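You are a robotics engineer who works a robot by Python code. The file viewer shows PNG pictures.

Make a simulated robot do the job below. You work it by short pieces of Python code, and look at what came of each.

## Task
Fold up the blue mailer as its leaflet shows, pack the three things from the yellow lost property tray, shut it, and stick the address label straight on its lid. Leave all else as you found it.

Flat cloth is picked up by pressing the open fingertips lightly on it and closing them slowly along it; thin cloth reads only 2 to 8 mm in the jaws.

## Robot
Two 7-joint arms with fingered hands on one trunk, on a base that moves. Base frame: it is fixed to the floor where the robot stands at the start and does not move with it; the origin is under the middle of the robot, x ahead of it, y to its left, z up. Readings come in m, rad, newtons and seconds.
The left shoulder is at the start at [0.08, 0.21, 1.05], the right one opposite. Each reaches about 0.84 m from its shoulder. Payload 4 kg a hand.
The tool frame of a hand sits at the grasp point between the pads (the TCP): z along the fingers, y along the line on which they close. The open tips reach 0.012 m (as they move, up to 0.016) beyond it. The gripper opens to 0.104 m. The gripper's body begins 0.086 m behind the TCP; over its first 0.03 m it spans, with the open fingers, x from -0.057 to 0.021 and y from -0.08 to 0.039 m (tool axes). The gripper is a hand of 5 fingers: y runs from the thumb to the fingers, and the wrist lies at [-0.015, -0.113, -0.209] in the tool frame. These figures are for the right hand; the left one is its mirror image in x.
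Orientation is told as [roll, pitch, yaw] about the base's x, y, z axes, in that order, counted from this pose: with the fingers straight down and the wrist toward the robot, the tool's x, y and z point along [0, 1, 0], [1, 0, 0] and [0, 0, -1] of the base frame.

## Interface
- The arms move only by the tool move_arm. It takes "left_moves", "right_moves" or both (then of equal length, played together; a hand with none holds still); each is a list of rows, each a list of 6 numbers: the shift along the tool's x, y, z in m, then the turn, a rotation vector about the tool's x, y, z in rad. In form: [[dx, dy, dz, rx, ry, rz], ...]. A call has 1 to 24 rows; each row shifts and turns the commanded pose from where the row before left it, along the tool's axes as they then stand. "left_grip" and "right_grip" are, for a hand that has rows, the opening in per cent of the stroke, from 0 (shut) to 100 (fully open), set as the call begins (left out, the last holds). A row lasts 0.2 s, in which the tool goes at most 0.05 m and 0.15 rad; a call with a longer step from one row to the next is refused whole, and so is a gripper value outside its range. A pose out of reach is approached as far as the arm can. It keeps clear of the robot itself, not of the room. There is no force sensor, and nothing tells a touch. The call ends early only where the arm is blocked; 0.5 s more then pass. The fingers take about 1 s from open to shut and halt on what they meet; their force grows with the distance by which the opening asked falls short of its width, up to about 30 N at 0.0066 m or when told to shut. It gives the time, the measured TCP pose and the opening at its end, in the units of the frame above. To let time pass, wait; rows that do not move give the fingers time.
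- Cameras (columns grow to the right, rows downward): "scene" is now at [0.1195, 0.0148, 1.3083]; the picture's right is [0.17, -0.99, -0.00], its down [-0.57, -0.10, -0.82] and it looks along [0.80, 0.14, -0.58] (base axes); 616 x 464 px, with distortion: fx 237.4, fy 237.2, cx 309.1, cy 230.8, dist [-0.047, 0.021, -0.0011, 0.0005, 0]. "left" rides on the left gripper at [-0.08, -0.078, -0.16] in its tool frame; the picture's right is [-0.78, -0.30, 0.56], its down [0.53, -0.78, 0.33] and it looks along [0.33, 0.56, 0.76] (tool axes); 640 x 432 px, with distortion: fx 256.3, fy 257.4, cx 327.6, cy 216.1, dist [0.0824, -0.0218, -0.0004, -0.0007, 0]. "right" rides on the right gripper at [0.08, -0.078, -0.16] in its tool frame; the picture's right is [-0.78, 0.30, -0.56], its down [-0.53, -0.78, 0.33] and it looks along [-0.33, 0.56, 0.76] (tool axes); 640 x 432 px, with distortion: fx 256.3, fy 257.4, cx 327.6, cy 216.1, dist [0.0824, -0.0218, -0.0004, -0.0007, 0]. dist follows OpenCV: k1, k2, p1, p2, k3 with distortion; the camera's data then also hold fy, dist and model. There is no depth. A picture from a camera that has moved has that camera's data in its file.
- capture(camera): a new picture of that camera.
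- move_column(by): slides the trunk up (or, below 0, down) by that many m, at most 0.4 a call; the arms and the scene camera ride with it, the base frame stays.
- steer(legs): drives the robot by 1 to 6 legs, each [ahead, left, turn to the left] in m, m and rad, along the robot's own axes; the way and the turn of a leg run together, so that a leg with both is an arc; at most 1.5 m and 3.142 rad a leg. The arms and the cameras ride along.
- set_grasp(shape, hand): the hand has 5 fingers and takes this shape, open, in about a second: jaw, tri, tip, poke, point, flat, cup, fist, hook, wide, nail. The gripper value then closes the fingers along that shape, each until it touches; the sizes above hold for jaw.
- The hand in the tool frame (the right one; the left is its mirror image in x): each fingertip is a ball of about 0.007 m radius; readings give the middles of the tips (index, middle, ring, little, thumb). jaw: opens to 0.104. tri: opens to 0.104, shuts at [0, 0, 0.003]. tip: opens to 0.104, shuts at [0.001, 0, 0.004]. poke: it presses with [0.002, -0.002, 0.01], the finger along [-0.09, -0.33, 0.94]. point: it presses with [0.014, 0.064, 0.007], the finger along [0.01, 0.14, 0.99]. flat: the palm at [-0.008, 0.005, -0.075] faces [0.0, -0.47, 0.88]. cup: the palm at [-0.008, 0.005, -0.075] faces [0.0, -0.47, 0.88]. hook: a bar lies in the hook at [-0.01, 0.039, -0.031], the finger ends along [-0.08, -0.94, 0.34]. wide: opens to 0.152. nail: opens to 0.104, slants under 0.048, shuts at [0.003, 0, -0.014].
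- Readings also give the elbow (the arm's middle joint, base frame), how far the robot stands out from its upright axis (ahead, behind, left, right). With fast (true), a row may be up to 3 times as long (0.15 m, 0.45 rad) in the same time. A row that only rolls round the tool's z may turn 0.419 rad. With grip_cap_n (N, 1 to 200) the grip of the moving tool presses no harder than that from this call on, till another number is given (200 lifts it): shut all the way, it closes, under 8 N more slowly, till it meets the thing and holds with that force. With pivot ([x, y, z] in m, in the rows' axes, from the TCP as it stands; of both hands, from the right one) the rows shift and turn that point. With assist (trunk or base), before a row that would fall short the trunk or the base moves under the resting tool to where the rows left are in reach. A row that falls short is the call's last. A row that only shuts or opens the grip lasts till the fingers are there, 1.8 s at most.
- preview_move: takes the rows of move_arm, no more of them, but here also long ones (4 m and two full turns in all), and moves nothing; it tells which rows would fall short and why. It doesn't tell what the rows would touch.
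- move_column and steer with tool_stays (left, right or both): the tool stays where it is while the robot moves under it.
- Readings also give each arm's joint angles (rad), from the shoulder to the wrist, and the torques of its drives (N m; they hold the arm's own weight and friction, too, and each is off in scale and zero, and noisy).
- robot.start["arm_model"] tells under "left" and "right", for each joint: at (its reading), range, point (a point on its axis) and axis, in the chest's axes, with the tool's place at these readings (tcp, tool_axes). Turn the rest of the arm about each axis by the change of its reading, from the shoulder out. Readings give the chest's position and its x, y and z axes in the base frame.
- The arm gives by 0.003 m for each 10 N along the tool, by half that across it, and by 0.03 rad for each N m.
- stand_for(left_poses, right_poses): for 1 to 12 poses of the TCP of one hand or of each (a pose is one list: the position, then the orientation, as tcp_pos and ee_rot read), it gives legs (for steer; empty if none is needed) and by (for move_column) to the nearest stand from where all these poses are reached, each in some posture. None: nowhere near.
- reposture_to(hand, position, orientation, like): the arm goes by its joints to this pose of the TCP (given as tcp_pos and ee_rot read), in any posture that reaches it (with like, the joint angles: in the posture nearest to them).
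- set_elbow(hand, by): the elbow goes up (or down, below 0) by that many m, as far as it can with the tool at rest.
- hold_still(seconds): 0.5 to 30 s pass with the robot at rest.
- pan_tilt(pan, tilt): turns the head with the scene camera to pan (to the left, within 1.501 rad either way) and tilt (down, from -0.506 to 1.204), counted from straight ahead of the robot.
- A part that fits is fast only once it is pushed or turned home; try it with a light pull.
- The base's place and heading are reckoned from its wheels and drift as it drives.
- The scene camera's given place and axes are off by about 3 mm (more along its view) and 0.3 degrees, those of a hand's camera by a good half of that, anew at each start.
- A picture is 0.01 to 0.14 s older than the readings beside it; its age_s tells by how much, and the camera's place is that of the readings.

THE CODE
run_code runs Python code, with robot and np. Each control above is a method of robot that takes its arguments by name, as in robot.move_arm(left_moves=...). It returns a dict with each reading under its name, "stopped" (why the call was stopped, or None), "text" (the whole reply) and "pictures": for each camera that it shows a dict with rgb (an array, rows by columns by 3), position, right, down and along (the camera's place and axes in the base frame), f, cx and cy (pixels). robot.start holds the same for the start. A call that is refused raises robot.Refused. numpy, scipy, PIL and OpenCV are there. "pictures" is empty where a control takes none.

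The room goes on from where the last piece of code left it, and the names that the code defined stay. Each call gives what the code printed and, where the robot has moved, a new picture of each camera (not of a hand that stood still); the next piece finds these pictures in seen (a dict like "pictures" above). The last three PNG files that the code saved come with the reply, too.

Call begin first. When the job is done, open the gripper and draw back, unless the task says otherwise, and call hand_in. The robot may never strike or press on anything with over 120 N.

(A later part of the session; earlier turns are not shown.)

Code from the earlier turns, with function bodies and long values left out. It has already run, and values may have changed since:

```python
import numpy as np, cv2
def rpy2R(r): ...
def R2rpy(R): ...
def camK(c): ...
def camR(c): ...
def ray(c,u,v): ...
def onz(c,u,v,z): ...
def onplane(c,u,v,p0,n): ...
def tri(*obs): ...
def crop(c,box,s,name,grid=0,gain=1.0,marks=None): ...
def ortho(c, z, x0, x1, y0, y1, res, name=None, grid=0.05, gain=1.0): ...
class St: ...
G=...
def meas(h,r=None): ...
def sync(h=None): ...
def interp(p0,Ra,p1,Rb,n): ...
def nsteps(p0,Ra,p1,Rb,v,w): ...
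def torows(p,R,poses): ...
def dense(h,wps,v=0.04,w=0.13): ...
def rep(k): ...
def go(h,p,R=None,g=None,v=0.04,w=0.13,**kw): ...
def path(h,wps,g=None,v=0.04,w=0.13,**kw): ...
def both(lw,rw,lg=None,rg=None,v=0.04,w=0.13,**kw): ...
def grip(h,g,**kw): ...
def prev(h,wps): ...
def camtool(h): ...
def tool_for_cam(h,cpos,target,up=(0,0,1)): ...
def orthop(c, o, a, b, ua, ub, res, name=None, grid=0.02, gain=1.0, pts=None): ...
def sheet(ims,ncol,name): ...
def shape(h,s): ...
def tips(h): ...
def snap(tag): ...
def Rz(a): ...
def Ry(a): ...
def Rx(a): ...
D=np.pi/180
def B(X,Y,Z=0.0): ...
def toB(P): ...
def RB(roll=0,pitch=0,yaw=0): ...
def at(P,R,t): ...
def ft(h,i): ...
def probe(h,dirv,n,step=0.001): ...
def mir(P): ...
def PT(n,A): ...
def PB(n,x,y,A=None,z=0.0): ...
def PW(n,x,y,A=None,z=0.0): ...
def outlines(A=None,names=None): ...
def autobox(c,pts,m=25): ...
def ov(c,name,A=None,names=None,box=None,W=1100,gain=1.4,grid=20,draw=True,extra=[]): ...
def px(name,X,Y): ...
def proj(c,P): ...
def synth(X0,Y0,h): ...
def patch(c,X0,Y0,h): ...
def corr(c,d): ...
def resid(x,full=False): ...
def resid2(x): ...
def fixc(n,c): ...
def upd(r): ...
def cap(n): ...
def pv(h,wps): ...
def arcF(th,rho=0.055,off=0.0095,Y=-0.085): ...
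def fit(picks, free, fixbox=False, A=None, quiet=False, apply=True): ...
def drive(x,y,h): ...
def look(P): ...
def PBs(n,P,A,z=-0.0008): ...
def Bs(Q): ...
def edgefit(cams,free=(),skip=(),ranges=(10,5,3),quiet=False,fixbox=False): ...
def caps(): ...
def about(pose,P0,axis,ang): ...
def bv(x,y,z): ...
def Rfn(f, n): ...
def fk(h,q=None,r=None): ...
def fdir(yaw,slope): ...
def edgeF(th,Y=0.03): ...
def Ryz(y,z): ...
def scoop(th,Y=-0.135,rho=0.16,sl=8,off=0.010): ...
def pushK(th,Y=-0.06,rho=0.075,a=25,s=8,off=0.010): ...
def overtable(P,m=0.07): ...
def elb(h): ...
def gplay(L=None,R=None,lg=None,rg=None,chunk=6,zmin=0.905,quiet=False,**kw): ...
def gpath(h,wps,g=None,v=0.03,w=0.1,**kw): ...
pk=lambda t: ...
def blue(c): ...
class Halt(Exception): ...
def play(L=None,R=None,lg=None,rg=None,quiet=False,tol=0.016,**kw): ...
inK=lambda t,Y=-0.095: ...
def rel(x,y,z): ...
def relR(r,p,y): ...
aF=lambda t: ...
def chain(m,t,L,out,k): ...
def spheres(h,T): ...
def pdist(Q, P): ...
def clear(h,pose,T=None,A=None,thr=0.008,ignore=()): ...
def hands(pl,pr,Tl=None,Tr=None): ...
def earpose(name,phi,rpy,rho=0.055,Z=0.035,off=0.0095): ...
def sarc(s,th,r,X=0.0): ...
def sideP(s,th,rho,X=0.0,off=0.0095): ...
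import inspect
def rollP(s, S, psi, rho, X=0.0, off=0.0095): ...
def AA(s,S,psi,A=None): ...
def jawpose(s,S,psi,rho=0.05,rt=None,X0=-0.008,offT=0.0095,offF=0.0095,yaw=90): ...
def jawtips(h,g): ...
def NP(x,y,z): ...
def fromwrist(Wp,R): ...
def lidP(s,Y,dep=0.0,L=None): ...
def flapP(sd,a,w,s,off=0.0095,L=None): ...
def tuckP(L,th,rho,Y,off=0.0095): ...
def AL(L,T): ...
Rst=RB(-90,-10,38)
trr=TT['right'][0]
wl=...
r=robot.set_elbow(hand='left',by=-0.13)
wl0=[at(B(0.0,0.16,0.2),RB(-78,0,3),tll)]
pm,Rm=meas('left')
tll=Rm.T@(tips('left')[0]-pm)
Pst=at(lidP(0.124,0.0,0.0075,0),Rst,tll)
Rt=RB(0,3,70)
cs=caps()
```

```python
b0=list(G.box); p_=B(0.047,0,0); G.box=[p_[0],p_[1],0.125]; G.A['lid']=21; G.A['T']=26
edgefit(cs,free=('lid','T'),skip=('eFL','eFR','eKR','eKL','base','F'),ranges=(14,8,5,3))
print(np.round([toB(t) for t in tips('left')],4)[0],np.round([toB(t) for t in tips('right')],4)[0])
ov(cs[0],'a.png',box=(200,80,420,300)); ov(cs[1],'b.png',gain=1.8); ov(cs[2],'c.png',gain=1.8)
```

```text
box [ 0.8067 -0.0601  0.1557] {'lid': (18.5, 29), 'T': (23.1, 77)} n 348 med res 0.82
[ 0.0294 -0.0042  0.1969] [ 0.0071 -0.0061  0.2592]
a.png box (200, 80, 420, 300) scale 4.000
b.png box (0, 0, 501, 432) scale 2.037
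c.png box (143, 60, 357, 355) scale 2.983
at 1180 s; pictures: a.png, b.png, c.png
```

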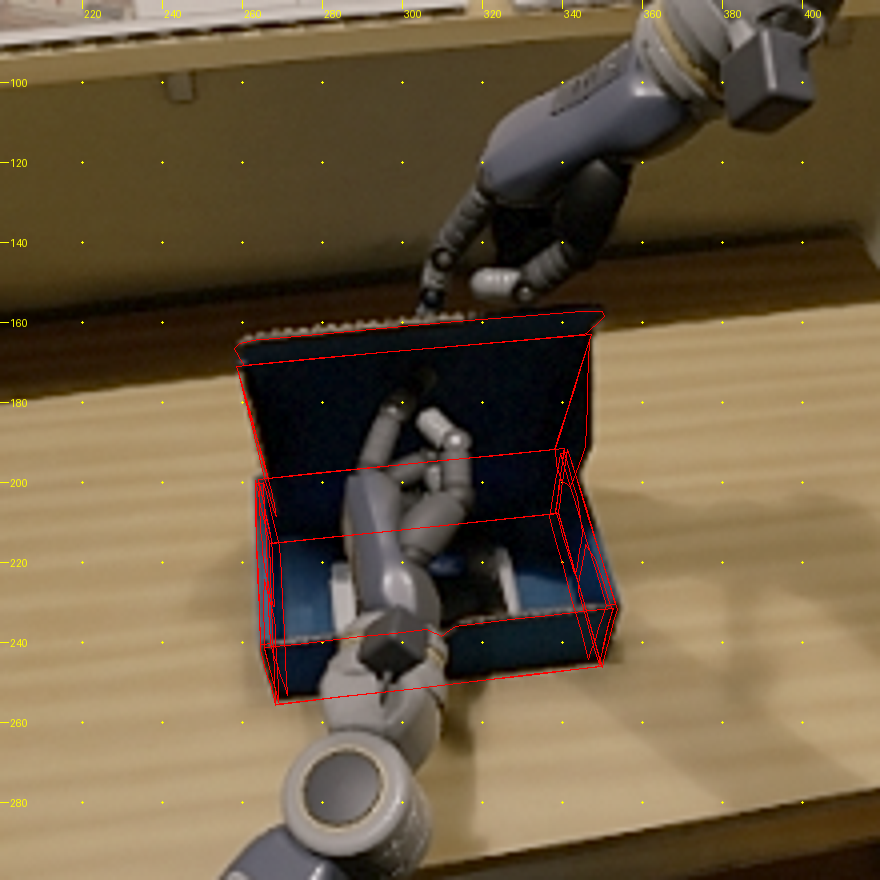

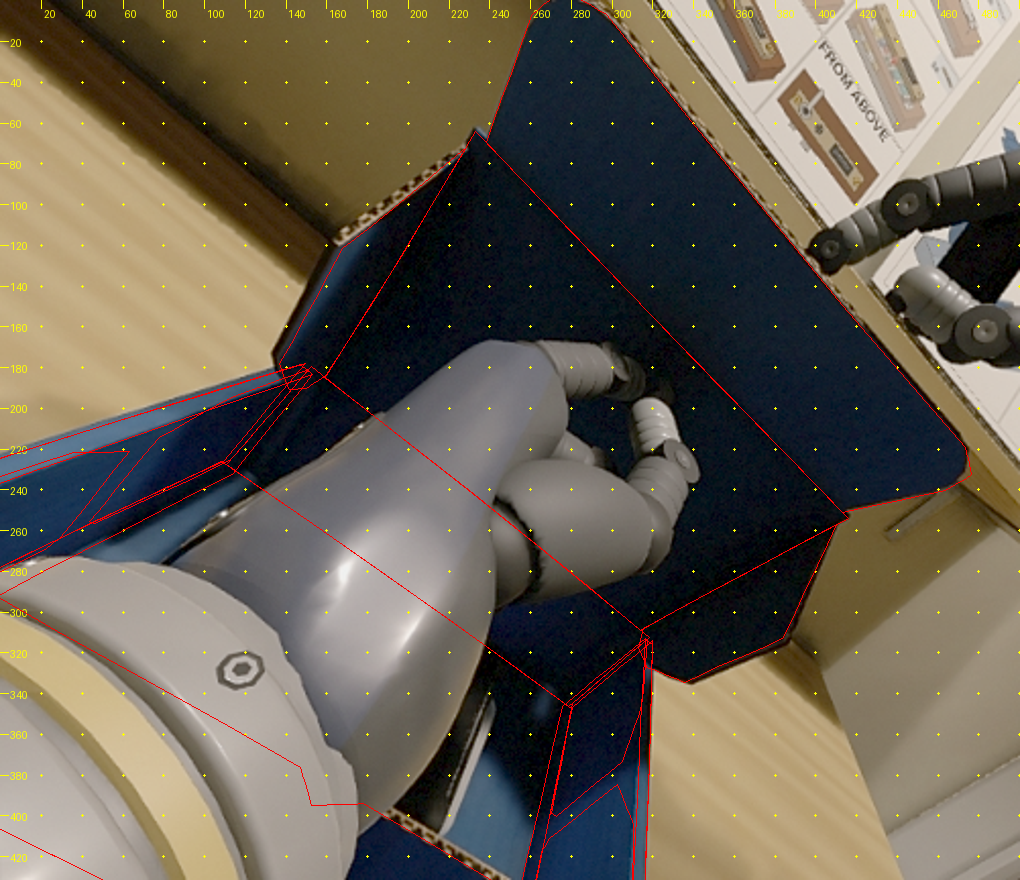

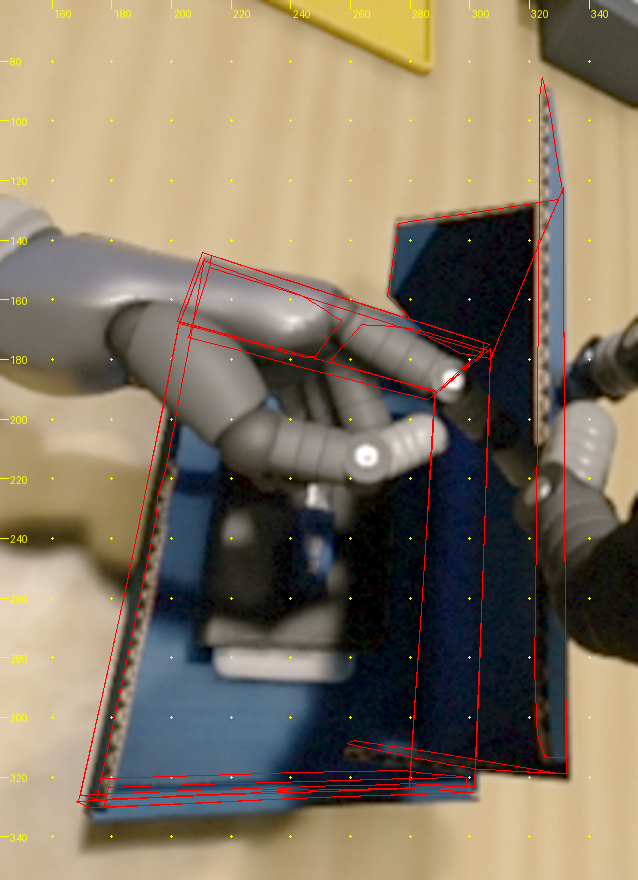

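```python
def fitlid(T0,L0=None,rg=(12,7,4,3)):
    global cs
    cs=caps(); G.A['T']=T0
    if L0 is not None: G.A['lid']=L0
    edgefit(cs,free=('lid','T'),skip=('eFL','eFR','eKR','eKL','base','F'),ranges=rg)
L=G.A['lid']
gpath('right',[at(tuckP(L,th,0.048,-0.005),Rt,trr) for th in (33,45)],v=0.01)
fitlid(40)
L=G.A['lid']
gpath('right',[at(tuckP(L,th,0.048,-0.005),Rt,trr) for th in (52,64)],v=0.01)
fitlid(58)
print(np.round([toB(t) for t in tips('left')],4)[0],np.round([toB(t) for t in tips('right')],4)[0])
ov(cs[0],'a.png',box=(200,80,420,300)); ov(cs[1],'b.png',gain=1.8); ov(cs[2],'c.png',gain=1.8)
```

```text
right at [ 0.8045 -0.1284  1.0362] rpy [-0.001  0.039  1.339] err [0.0005 0.0019 0.0018] rot err 0.015 gap 0.0001
  elbow [0.6104, -0.4409, 1.1318]
box [ 0.809  -0.0602  0.1695] {'lid': (19.2, 29), 'T': (35.7, 69)} n 289 med res 0.65
right at [ 0.7972 -0.1302  1.0206] rpy [-0.002  0.038  1.341] err [0.0006 0.002  0.0014] rot err 0.015 gap 0.0001
  elbow [0.6064, -0.4456, 1.1199]
box [ 0.8136 -0.0585  0.1749] {'lid': (20.8, 66), 'T': (53.7, 87)} n 393 med res 0.69
[ 0.0237 -0.0053  0.1963] [-0.0179 -0.004   0.2356]
a.png box (200, 80, 420, 300) scale 4.000
b.png box (0, 10, 477, 432) scale 2.085
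c.png box (168, 67, 389, 357) scale 3.034
at 1182 s; pictures: scene, right, left, a.png, b.png, c.png
```

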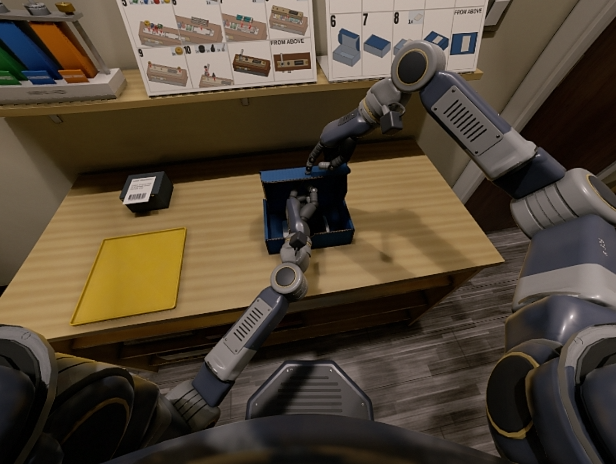

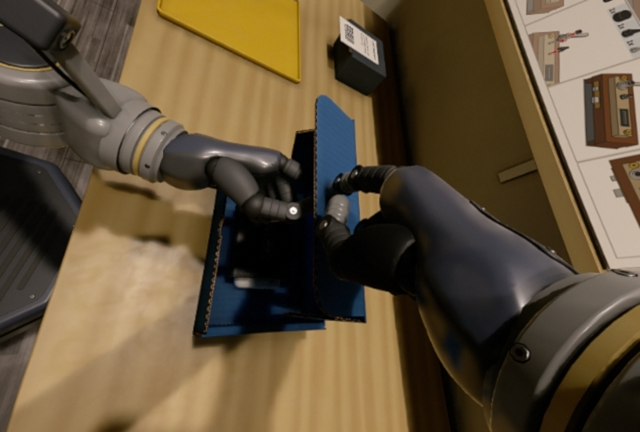

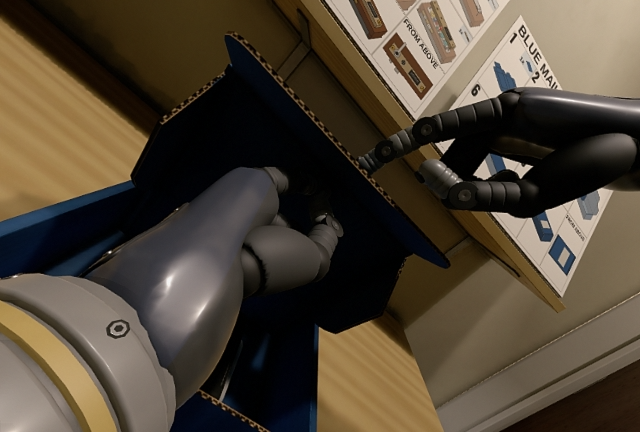

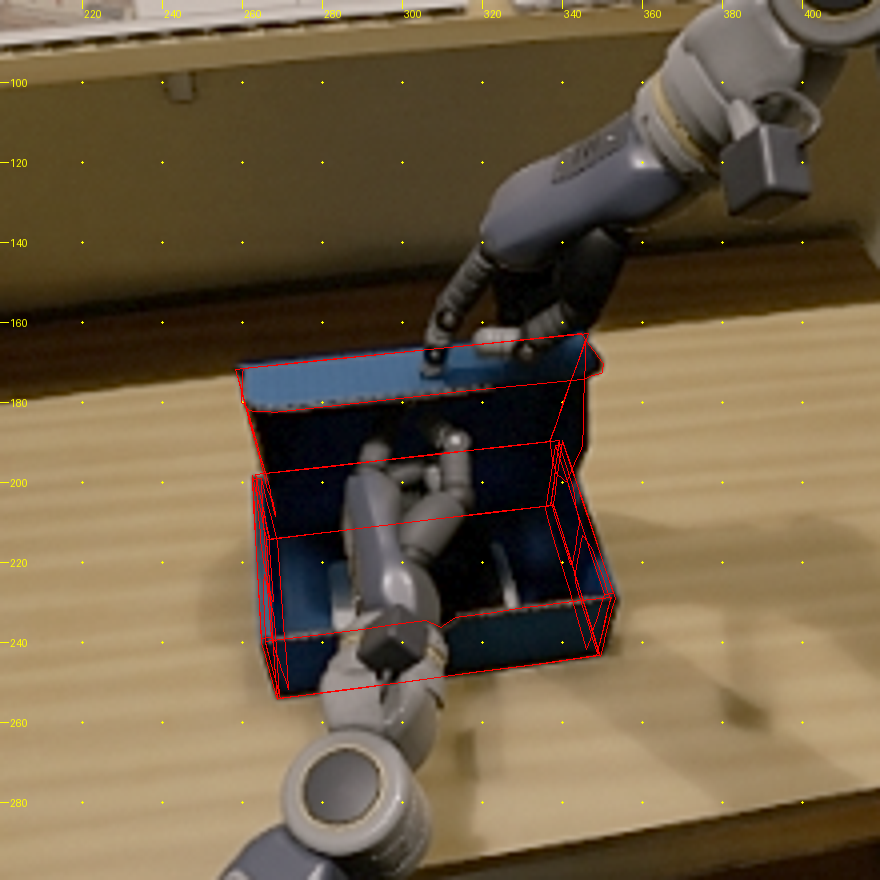

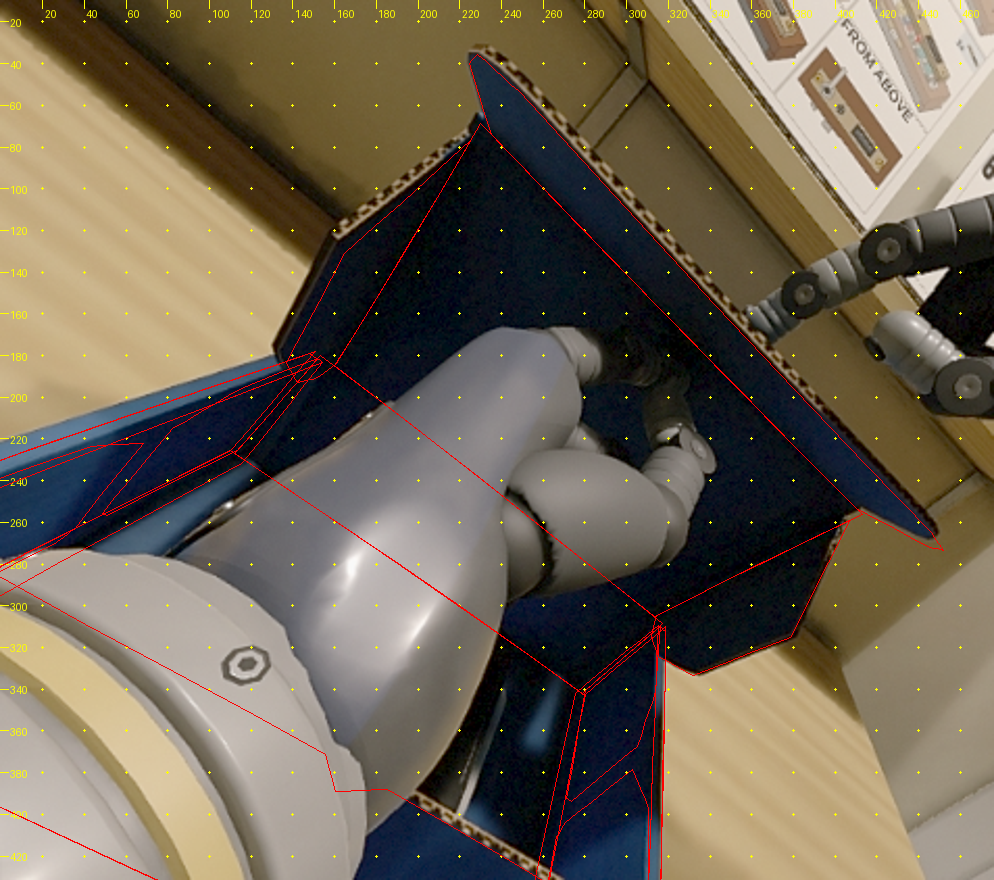

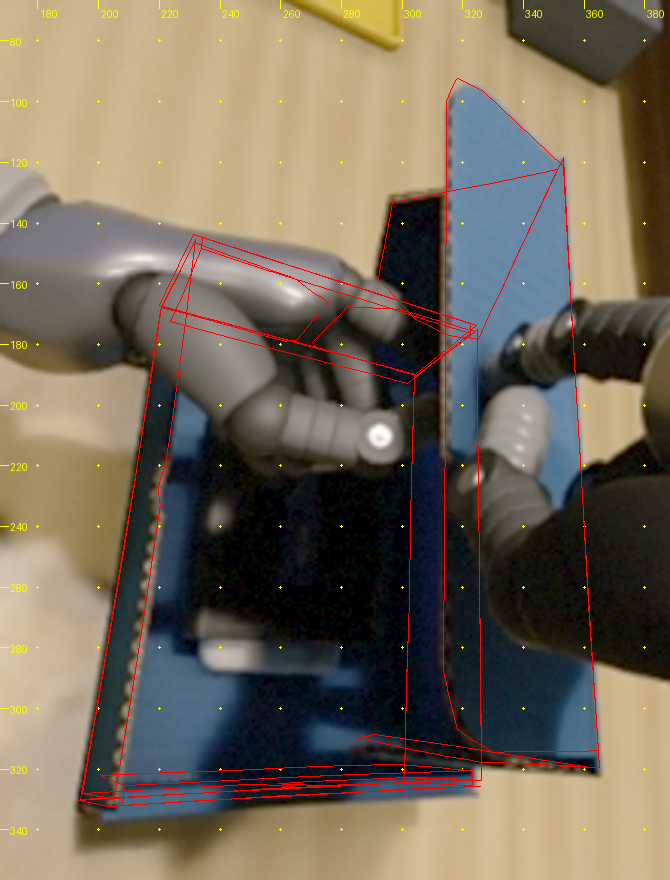

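```python
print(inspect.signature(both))
steps=[(19,66),(15,77),(11,87)]
lw=[at(lidP(0.126,-0.004,0.0075,L),Rst,tll) for L,th in steps]
rw=[at(tuckP(L,th,0.048,-0.005),Rt,trr) for L,th in steps]
for q,(L,th) in zip(lw,steps): print(clear('left',q,A=AL(L,th),thr=0.008))
both(lw,rw,v=0.008) if 'v' in inspect.signature(both).parameters else both(lw,rw)
fitlid(82,12)
print(np.round([toB(t) for t in tips('left')],4)[0],np.round([toB(t) for t in tips('right')],4)[0])
ov(cs[0],'a.png',box=(200,80,420,300)); ov(cs[1],'b.png',gain=1.8); ov(cs[2],'c.png',gain=1.8)
```

```text
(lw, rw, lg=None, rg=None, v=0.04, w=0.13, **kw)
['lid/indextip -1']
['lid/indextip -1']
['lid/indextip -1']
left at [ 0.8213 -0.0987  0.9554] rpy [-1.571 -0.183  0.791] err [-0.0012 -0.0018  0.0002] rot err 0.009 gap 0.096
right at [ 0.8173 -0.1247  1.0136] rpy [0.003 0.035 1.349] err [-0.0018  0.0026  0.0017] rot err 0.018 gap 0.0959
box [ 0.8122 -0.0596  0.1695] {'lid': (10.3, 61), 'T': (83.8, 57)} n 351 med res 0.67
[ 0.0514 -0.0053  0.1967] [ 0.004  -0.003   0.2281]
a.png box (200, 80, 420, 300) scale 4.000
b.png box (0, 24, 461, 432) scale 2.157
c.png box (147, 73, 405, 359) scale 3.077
at 1183 s; pictures: scene, right, left, a.png, b.png, c.png
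```

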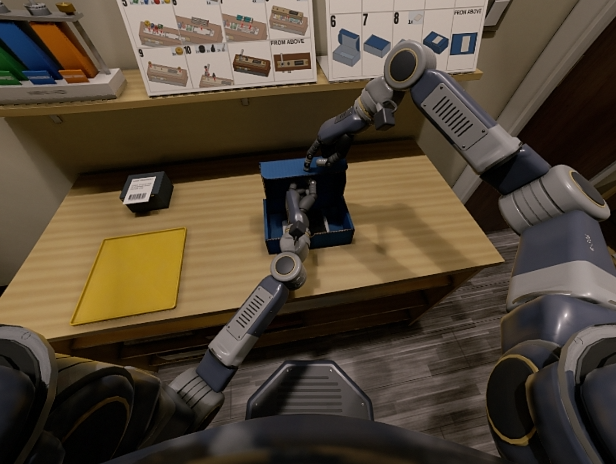

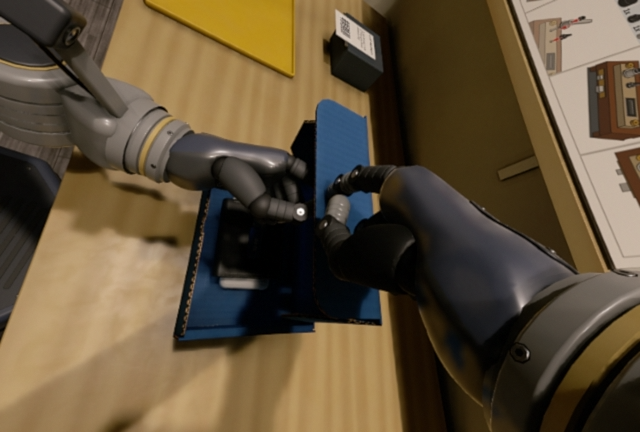

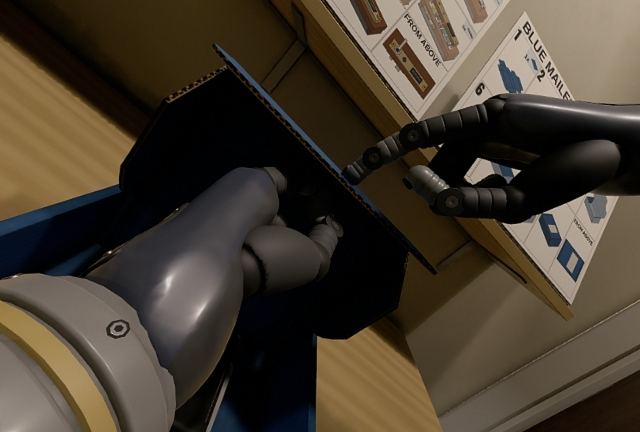

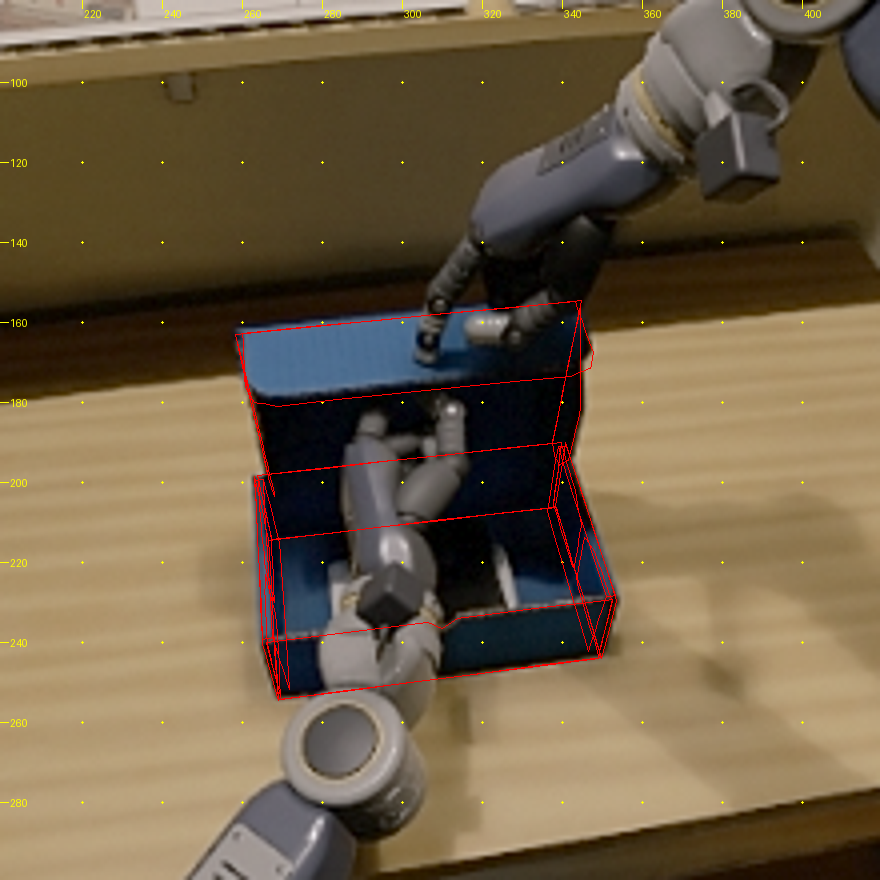

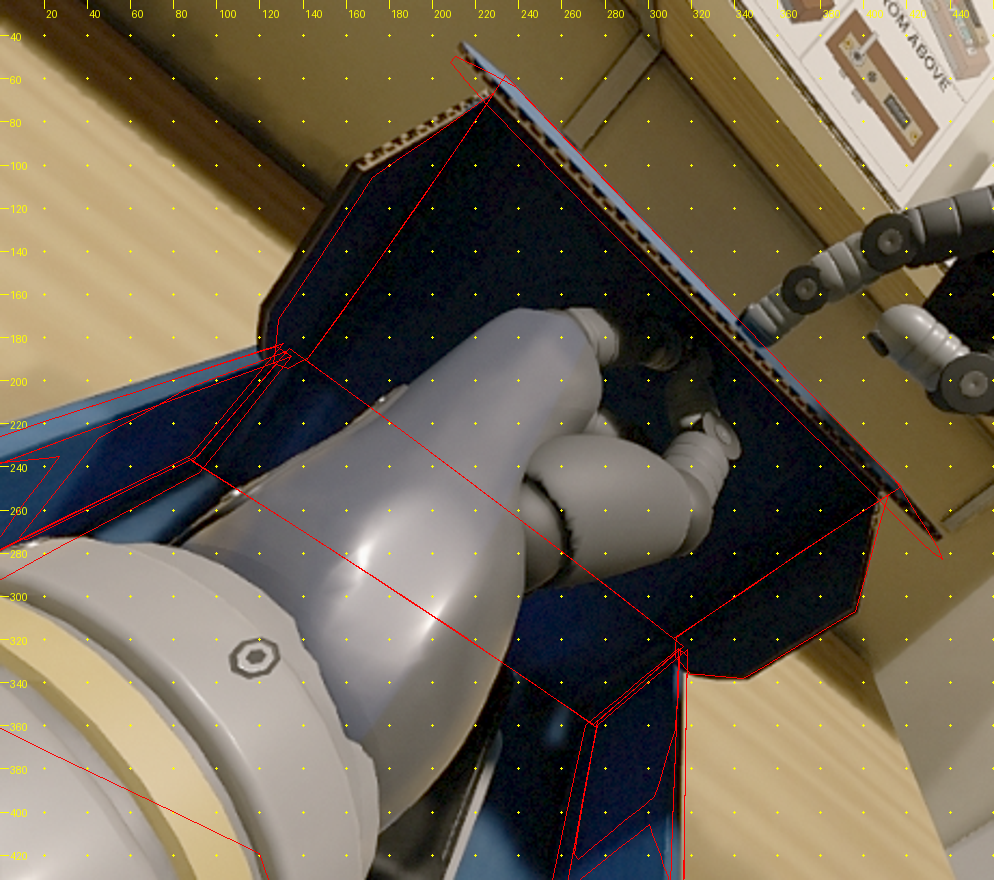

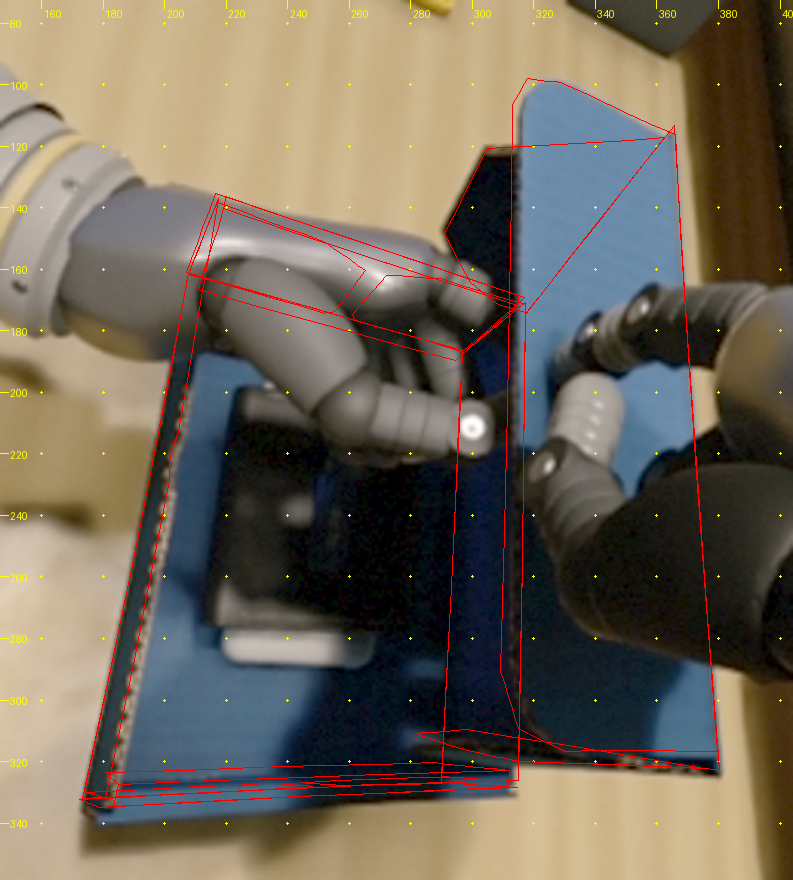

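```python
steps=[(8,94),(6,100)]
lw=[at(lidP(0.125,-0.004,0.0075,L),Rst,tll) for L,th in steps]
rw=[at(tuckP(L,th,0.048,-0.005),Rt,trr) for L,th in steps]
for q,(L,th) in zip(lw,steps): print(clear('left',q,A=AL(L,th),thr=0.008))
both(lw,rw,v=0.008)
fitlid(95,6)
wl=[at(B(0.02,0.0,0.19),Rst,tll),at(B(-0.03,0.03,0.19),RB(-90,-10,32),tll),at(B(-0.06,0.14,0.19),RB(-82,-8,10),tll)]
for q in wl: print(clear('left',q,thr=0.012))
print(pv('left',wl))
gpath('left',wl,v=0.025)
fitlid(95)
print(np.round([toB(t) for t in tips('right')],4)[0])
ov(cs[0],'a.png',box=(200,80,420,300)); ov(cs[1],'b.png',gain=1.8); ov(cs[2],'c.png',gain=1.8)
```

```text
['lid/indextip -1', 'T/thumb1 8']
['lid/indextip -1', 'T/thumb2 3']
left at [ 0.8294 -0.0975  0.9555] rpy [-1.569 -0.178  0.791] err [-0.0025 -0.001  -0.0007] rot err 0.005 gap 0.0002
right at [ 0.8283 -0.1243  1.0099] rpy [0.004 0.039 1.353] err [-0.002   0.002   0.0032] rot err 0.015 gap 0.0
box [ 0.8114 -0.0599  0.1724] {'lid': (4.5, 82), 'T': (92.7, 83)} n 385 med res 0.71
[]
[]
[]
every row is in reach
left at [0.6703 0.0458 0.953 ] rpy [-1.434 -0.138  0.345] err [-0.0009 -0.0019  0.0023] rot err 0.004 gap 0.0962
  elbow [0.2197, 0.3272, 0.9606]
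box [ 0.8149 -0.0602  0.1712] {'lid': (6.5, 93), 'T': (93.5, 74)} n 488 med res 0.47
[ 0.0129 -0.0033  0.2222]
a.png box (200, 80, 420, 300) scale 4.000
b.png box (202, 99, 455, 369) scale 3.259
c.png box (139, 74, 411, 360) scale 3.077
at 1188 s; pictures: scene, right, left, a.png, b.png, c.png
```

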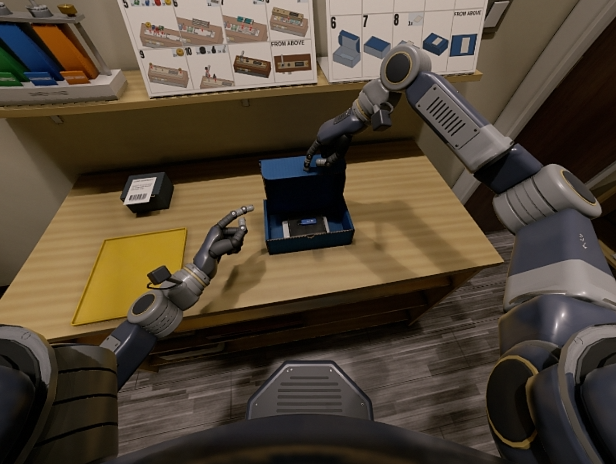

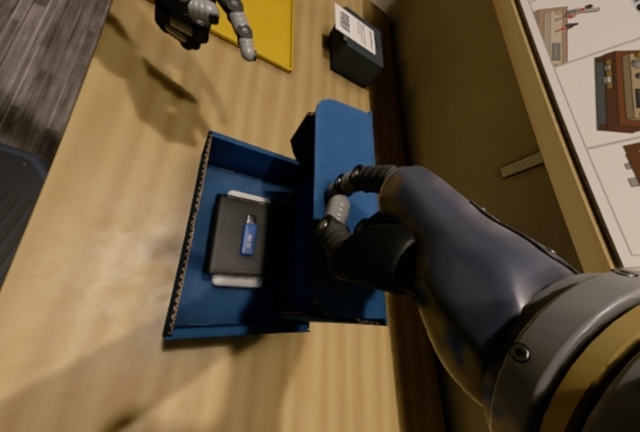

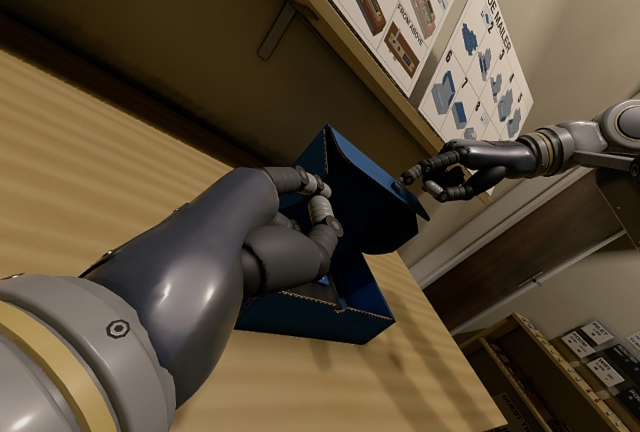

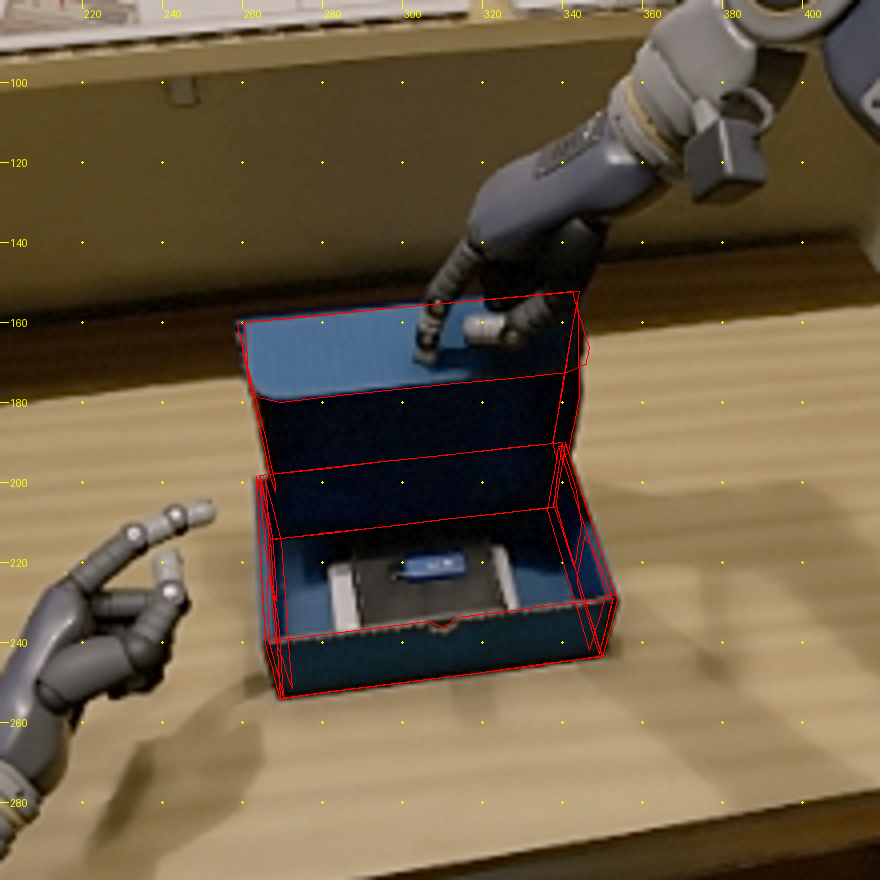

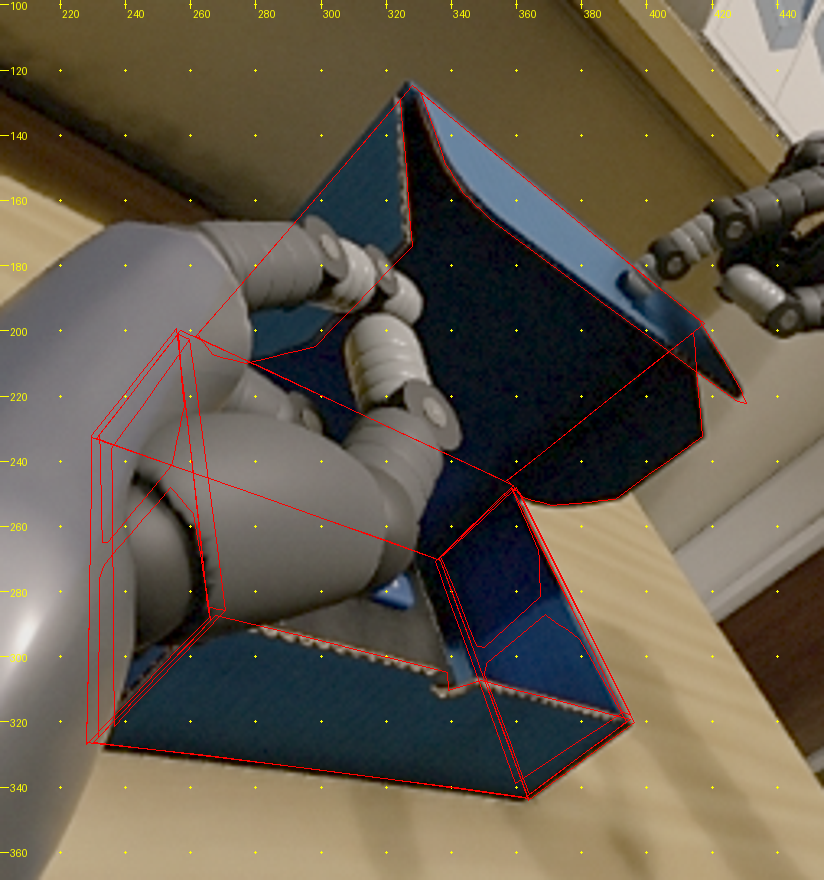

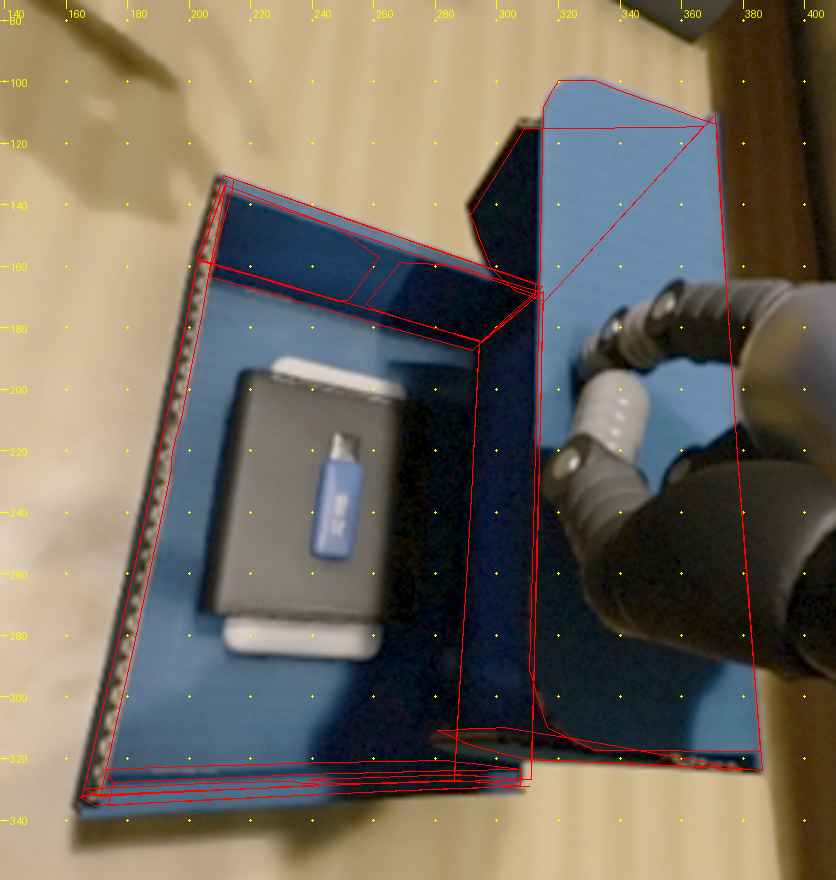

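```python
rw=[at(tuckP(L,96,0.050,-0.004),RB(0,3,70-(L-6)*0.3),trr) for L in (10,16,22,28,33)]
gpath('right',rw,v=0.012)
fitlid(90,32)
print(np.round([toB(t) for t in tips('right')],4)[0])
Rl=RB(0,-12,-80); Rr2=RB(0,-3,58)
steps=[(35,96,.05),(42,100,.048),(50,105,.045),(57,110,.043),(62,112,.042),(66,112,.042),(70,110,.04)]
lw=[at(lidP(0.07,0.03,-0.0095,L),Rl,tll) for L,th,rho in steps]
rw=[at(tuckP(L,th,rho,-0.003),Rr2,trr) for L,th,rho in steps]
for a_,b_,(L,th,rho) in zip(lw,rw,steps): print(L,clear('left',a_,A=AL(L,th),thr=0.008),clear('right',b_,A=AL(L,th),thr=0.008),hands(a_,b_))
lpre=[at(B(0.03,0.2,0.22),RB(-45,-10,-35),tll),at(B(0.08,0.15,0.23),Rl,tll),at(lidP(0.075,0.03,-0.04,33),Rl,tll)]
for q in lpre: print(clear('left',q,thr=0.015))
print(pv('left',lpre+lw)); print(pv('right',rw))
ov(cs[0],'a.png',box=(200,80,420,300)); ov(cs[1],'b.png',gain=1.8); ov(cs[2],'c.png',gain=1.8)
```

```text
right at [ 0.762  -0.1337  0.9657] rpy [0.004 0.041 1.26 ] err [-0.0026  0.0026  0.0007] rot err 0.015 gap 0.0
  elbow [0.5807, -0.4694, 1.0819]
box [ 0.8102 -0.0597  0.1755] {'lid': (31.4, 73), 'T': (94.0, 73)} n 388 med res 0.48
[-0.0431 -0.0027  0.1805]
35 ['lid/thumb1 -8', 'dL/thumb1 -4'] ['T/indextip 0'] index0/index1 88
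42 ['lid/thumb1 -6', 'dL/thumb1 0'] ['T/indextip 0'] index1/index1 86
50 ['lid/thumb1 -3', 'dL/thumb1 4'] ['lid/little0 4', 'T/indextip -0'] index1/index1 83
57 ['lid/indextip -1', 'dL/thumb1 8'] ['lid/ring0 -2', 'T/ring0 -5'] index2/index1 79
62 ['lid/indextip -2'] ['lid/ring0 -6', 'T/ring0 -10'] index2/index1 77
66 ['lid/indextip -2'] ['lid/ring0 -7', 'T/ring1 -8'] indextip/index1 76
70 ['lid/indextip -2'] ['lid/ring0 -9', 'T/ring1 -10'] indextip/index1 76
[]
[]
[]
every row is in reach
every row is in reach
a.png box (200, 80, 420, 300) scale 4.000
b.png box (202, 137, 454, 371) scale 3.761
c.png box (209, 63, 437, 363) scale 2.933
at 1191 s; pictures: scene, right, a.png, b.png, c.png
```

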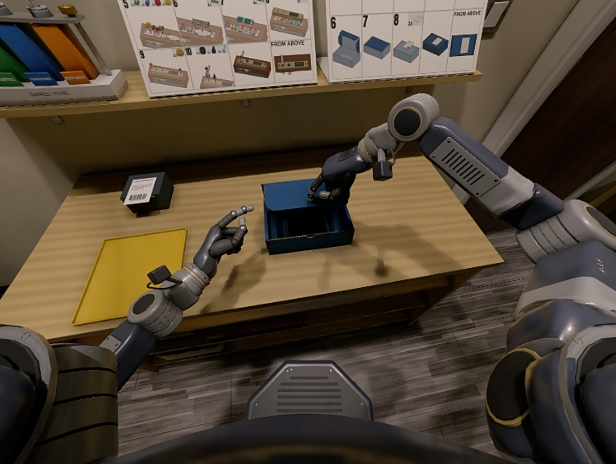

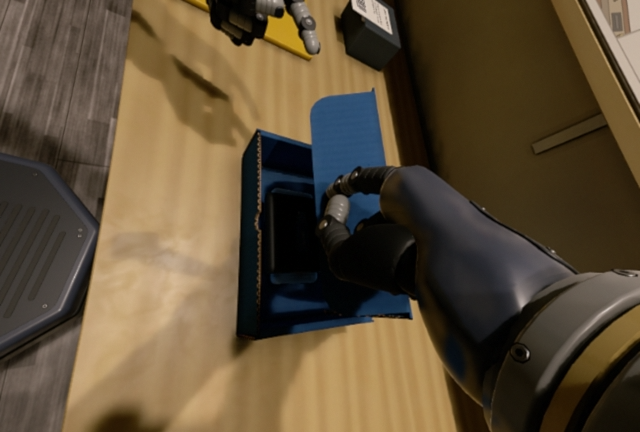

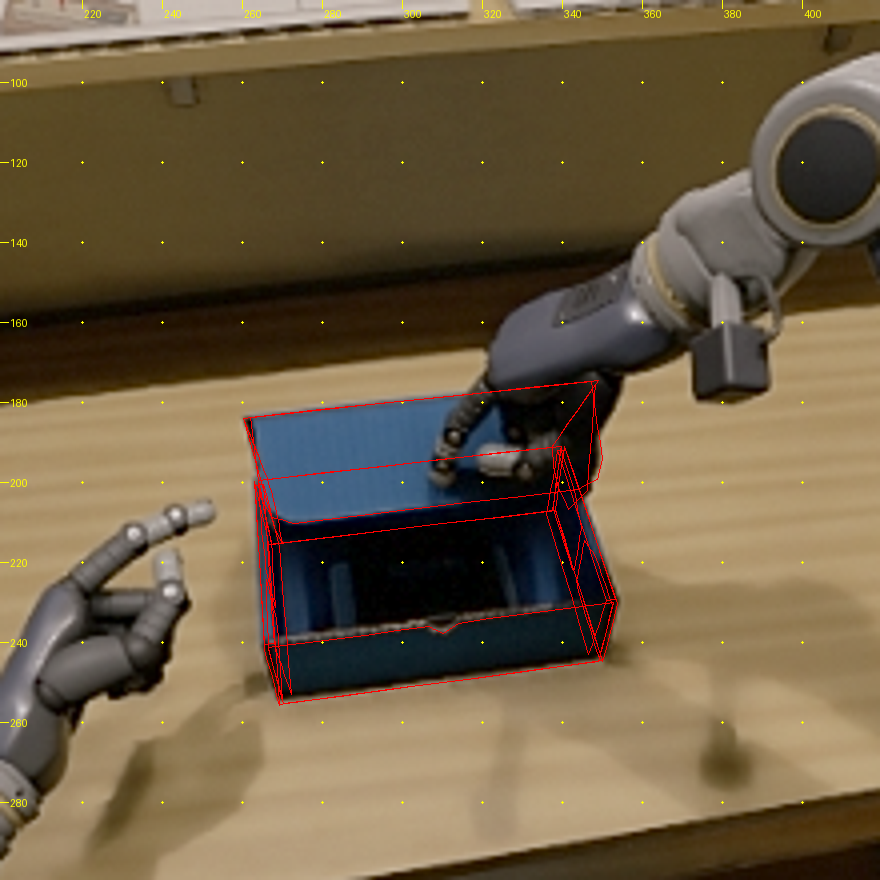

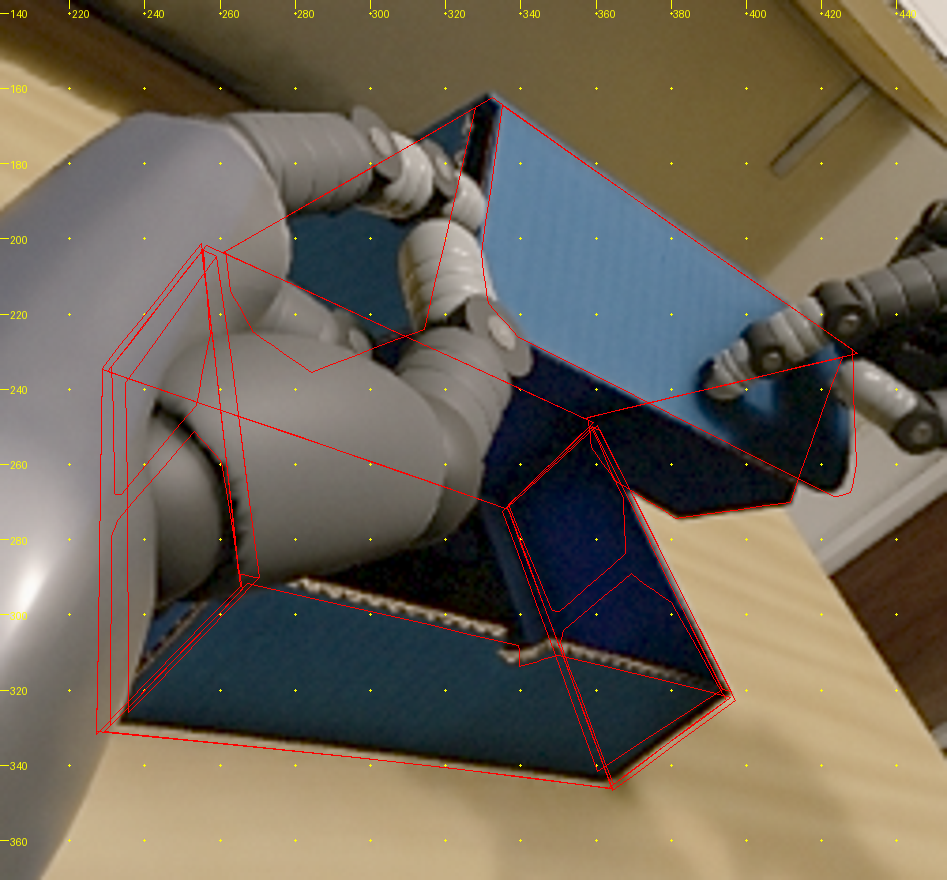

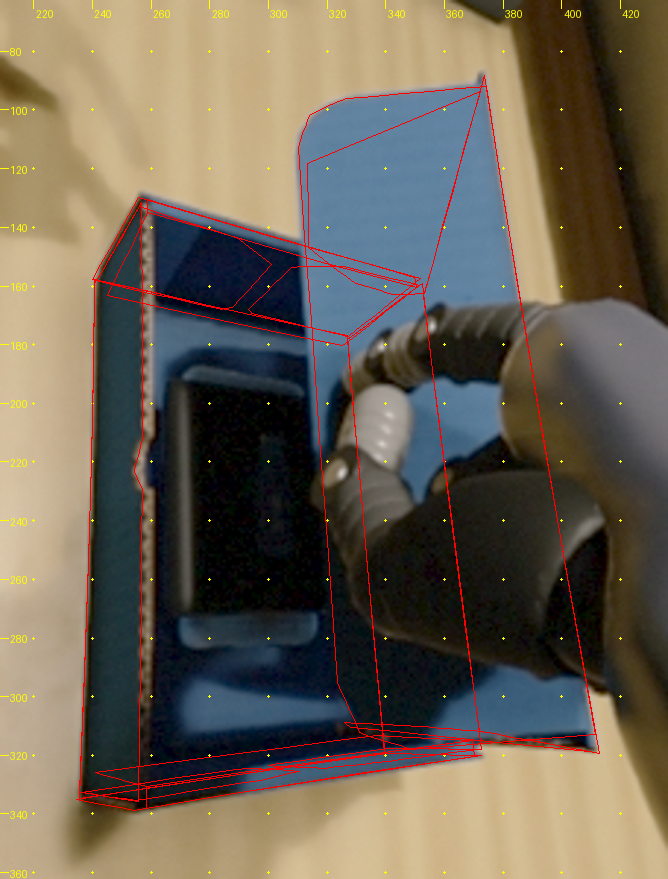

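```python
from scipy.spatial.transform import Rotation as Rot_
def tiltY(R,deg): return Rot_.from_rotvec(np.array(bv(0,1,0))*deg*D).as_matrix()@R
G.box=[0.8125,-0.0599,0.173]
steps=[(35,96,.05),(42,100,.048),(50,104,.046),(57,108,.044),(62,110,.042),(66,110,.042),(70,109,.04)]
for k_ in (0.5,0.8):
    rw=[at(tuckP(L,th,rho,-0.003),tiltY(RB(0,3,62),-k_*(L-33)),trr) for L,th,rho in steps]
    print(k_,[[c for c in clear('right',b_,A=AL(L,th),thr=0.008) if 'T/indextip' not in c] for b_,(L,th,rho) in zip(rw,steps)],str(pv('right',rw))[:150])
for pit,k_ in ((0,0.4),(-5,0.6)):
    lw=[at(lidP(0.07,0.03,-0.0095,L),tiltY(RB(0,pit,-80),k_*(70-L)),tll) for L,th,rho in steps]
    print(pit,k_,[[c for c in clear('left',a_,A=AL(L,th),thr=0.008) if 'lid/indextip' not in c] for a_,(L,th,rho) in zip(lw,steps)],str(pv('left',lpre[:2]+lw))[:150])
```

```text
0.5 [[], [], [], ['lid/ring0 3'], ['lid/ring0 0', 'T/ring0 -1'], ['lid/ring0 -1', 'T/ring0 -2'], ['lid/ring0 -1', 'T/ring0 -2']] every row is in reach
0.8 [[], [], [], [], ['lid/ring0 7'], ['lid/ring0 6'], ['lid/ring0 7']] every row is in reach
0 0.4 [[], [], [], [], [], [], []] every row is in reach
-5 0.6 [[], [], [], [], [], [], []] every row is in reach
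at 1191 s; pictures: scene
```

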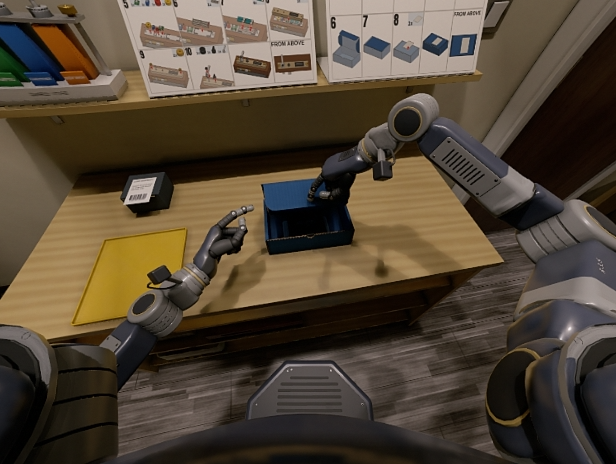

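```python
def LP(L,s=0.07,dep=-0.0095,Y=0.03): return at(lidP(s,Y,dep,L),tiltY(RB(0,-5,-80),0.5*max(70-L,0)),tll)
def RP(L,th,rho,off=0.0095): return at(tuckP(L,th,rho,-0.003,off),tiltY(RB(0,3,62),-0.9*(L-33)),trr)
lp=[lpre[0],at(B(0.08,0.13,0.23),LP(33)[1],tll),LP(33,0.075,-0.04)]
for q in lp: print(clear('left',q,thr=0.012))
gpath('left',lp,v=0.035)
pm,Rm=meas('left'); tll=Rm.T@(tips('left')[0]-pm); print(tll)
gpath('left',[LP(31,dep=-0.011)],v=0.012)
steps=[(37,97,.05),(43,100,.048),(50,104,.046),(55,107,.044)]
both([LP(L) for L,th,rho in steps],[RP(*s_) for s_ in steps],v=0.008)
fitlid(104,54)
print(np.round([toB(t) for t in tips('left')],4)[0],np.round([toB(t) for t in tips('right')],4)[0])
ov(cs[0],'a.png',box=(220,130,400,290)); ov(cs[1],'b.png',gain=1.8); ov(cs[2],'c.png',gain=1.8)
```

```text
[]
[]
[]
Traceback (most recent call last):
  File "code180", line 5, in <module>
    gpath('left',lp,v=0.035)
    ~~~~~^^^^^^^^^^^^^^^^^^^
Halt: preview: left hand would fall short: row 4, 5, 6 (row 4: joint 1, 2 at its end (1 is at the shoulder); short by 0.007 m and 0.035 rad; another posture of the arm reaches the last pose; with assist the robot looks for a place from which the rows are in reach)
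left fingertips at the last pose, as now bent (base frame): [[0.82, 0.123, 1.007], [0.79, 0.21, 1.024], [0.797, 0.224, 1.019], [0.805, 0.233, 1.014],
at 1192 s; pictures: scene, right, left
```

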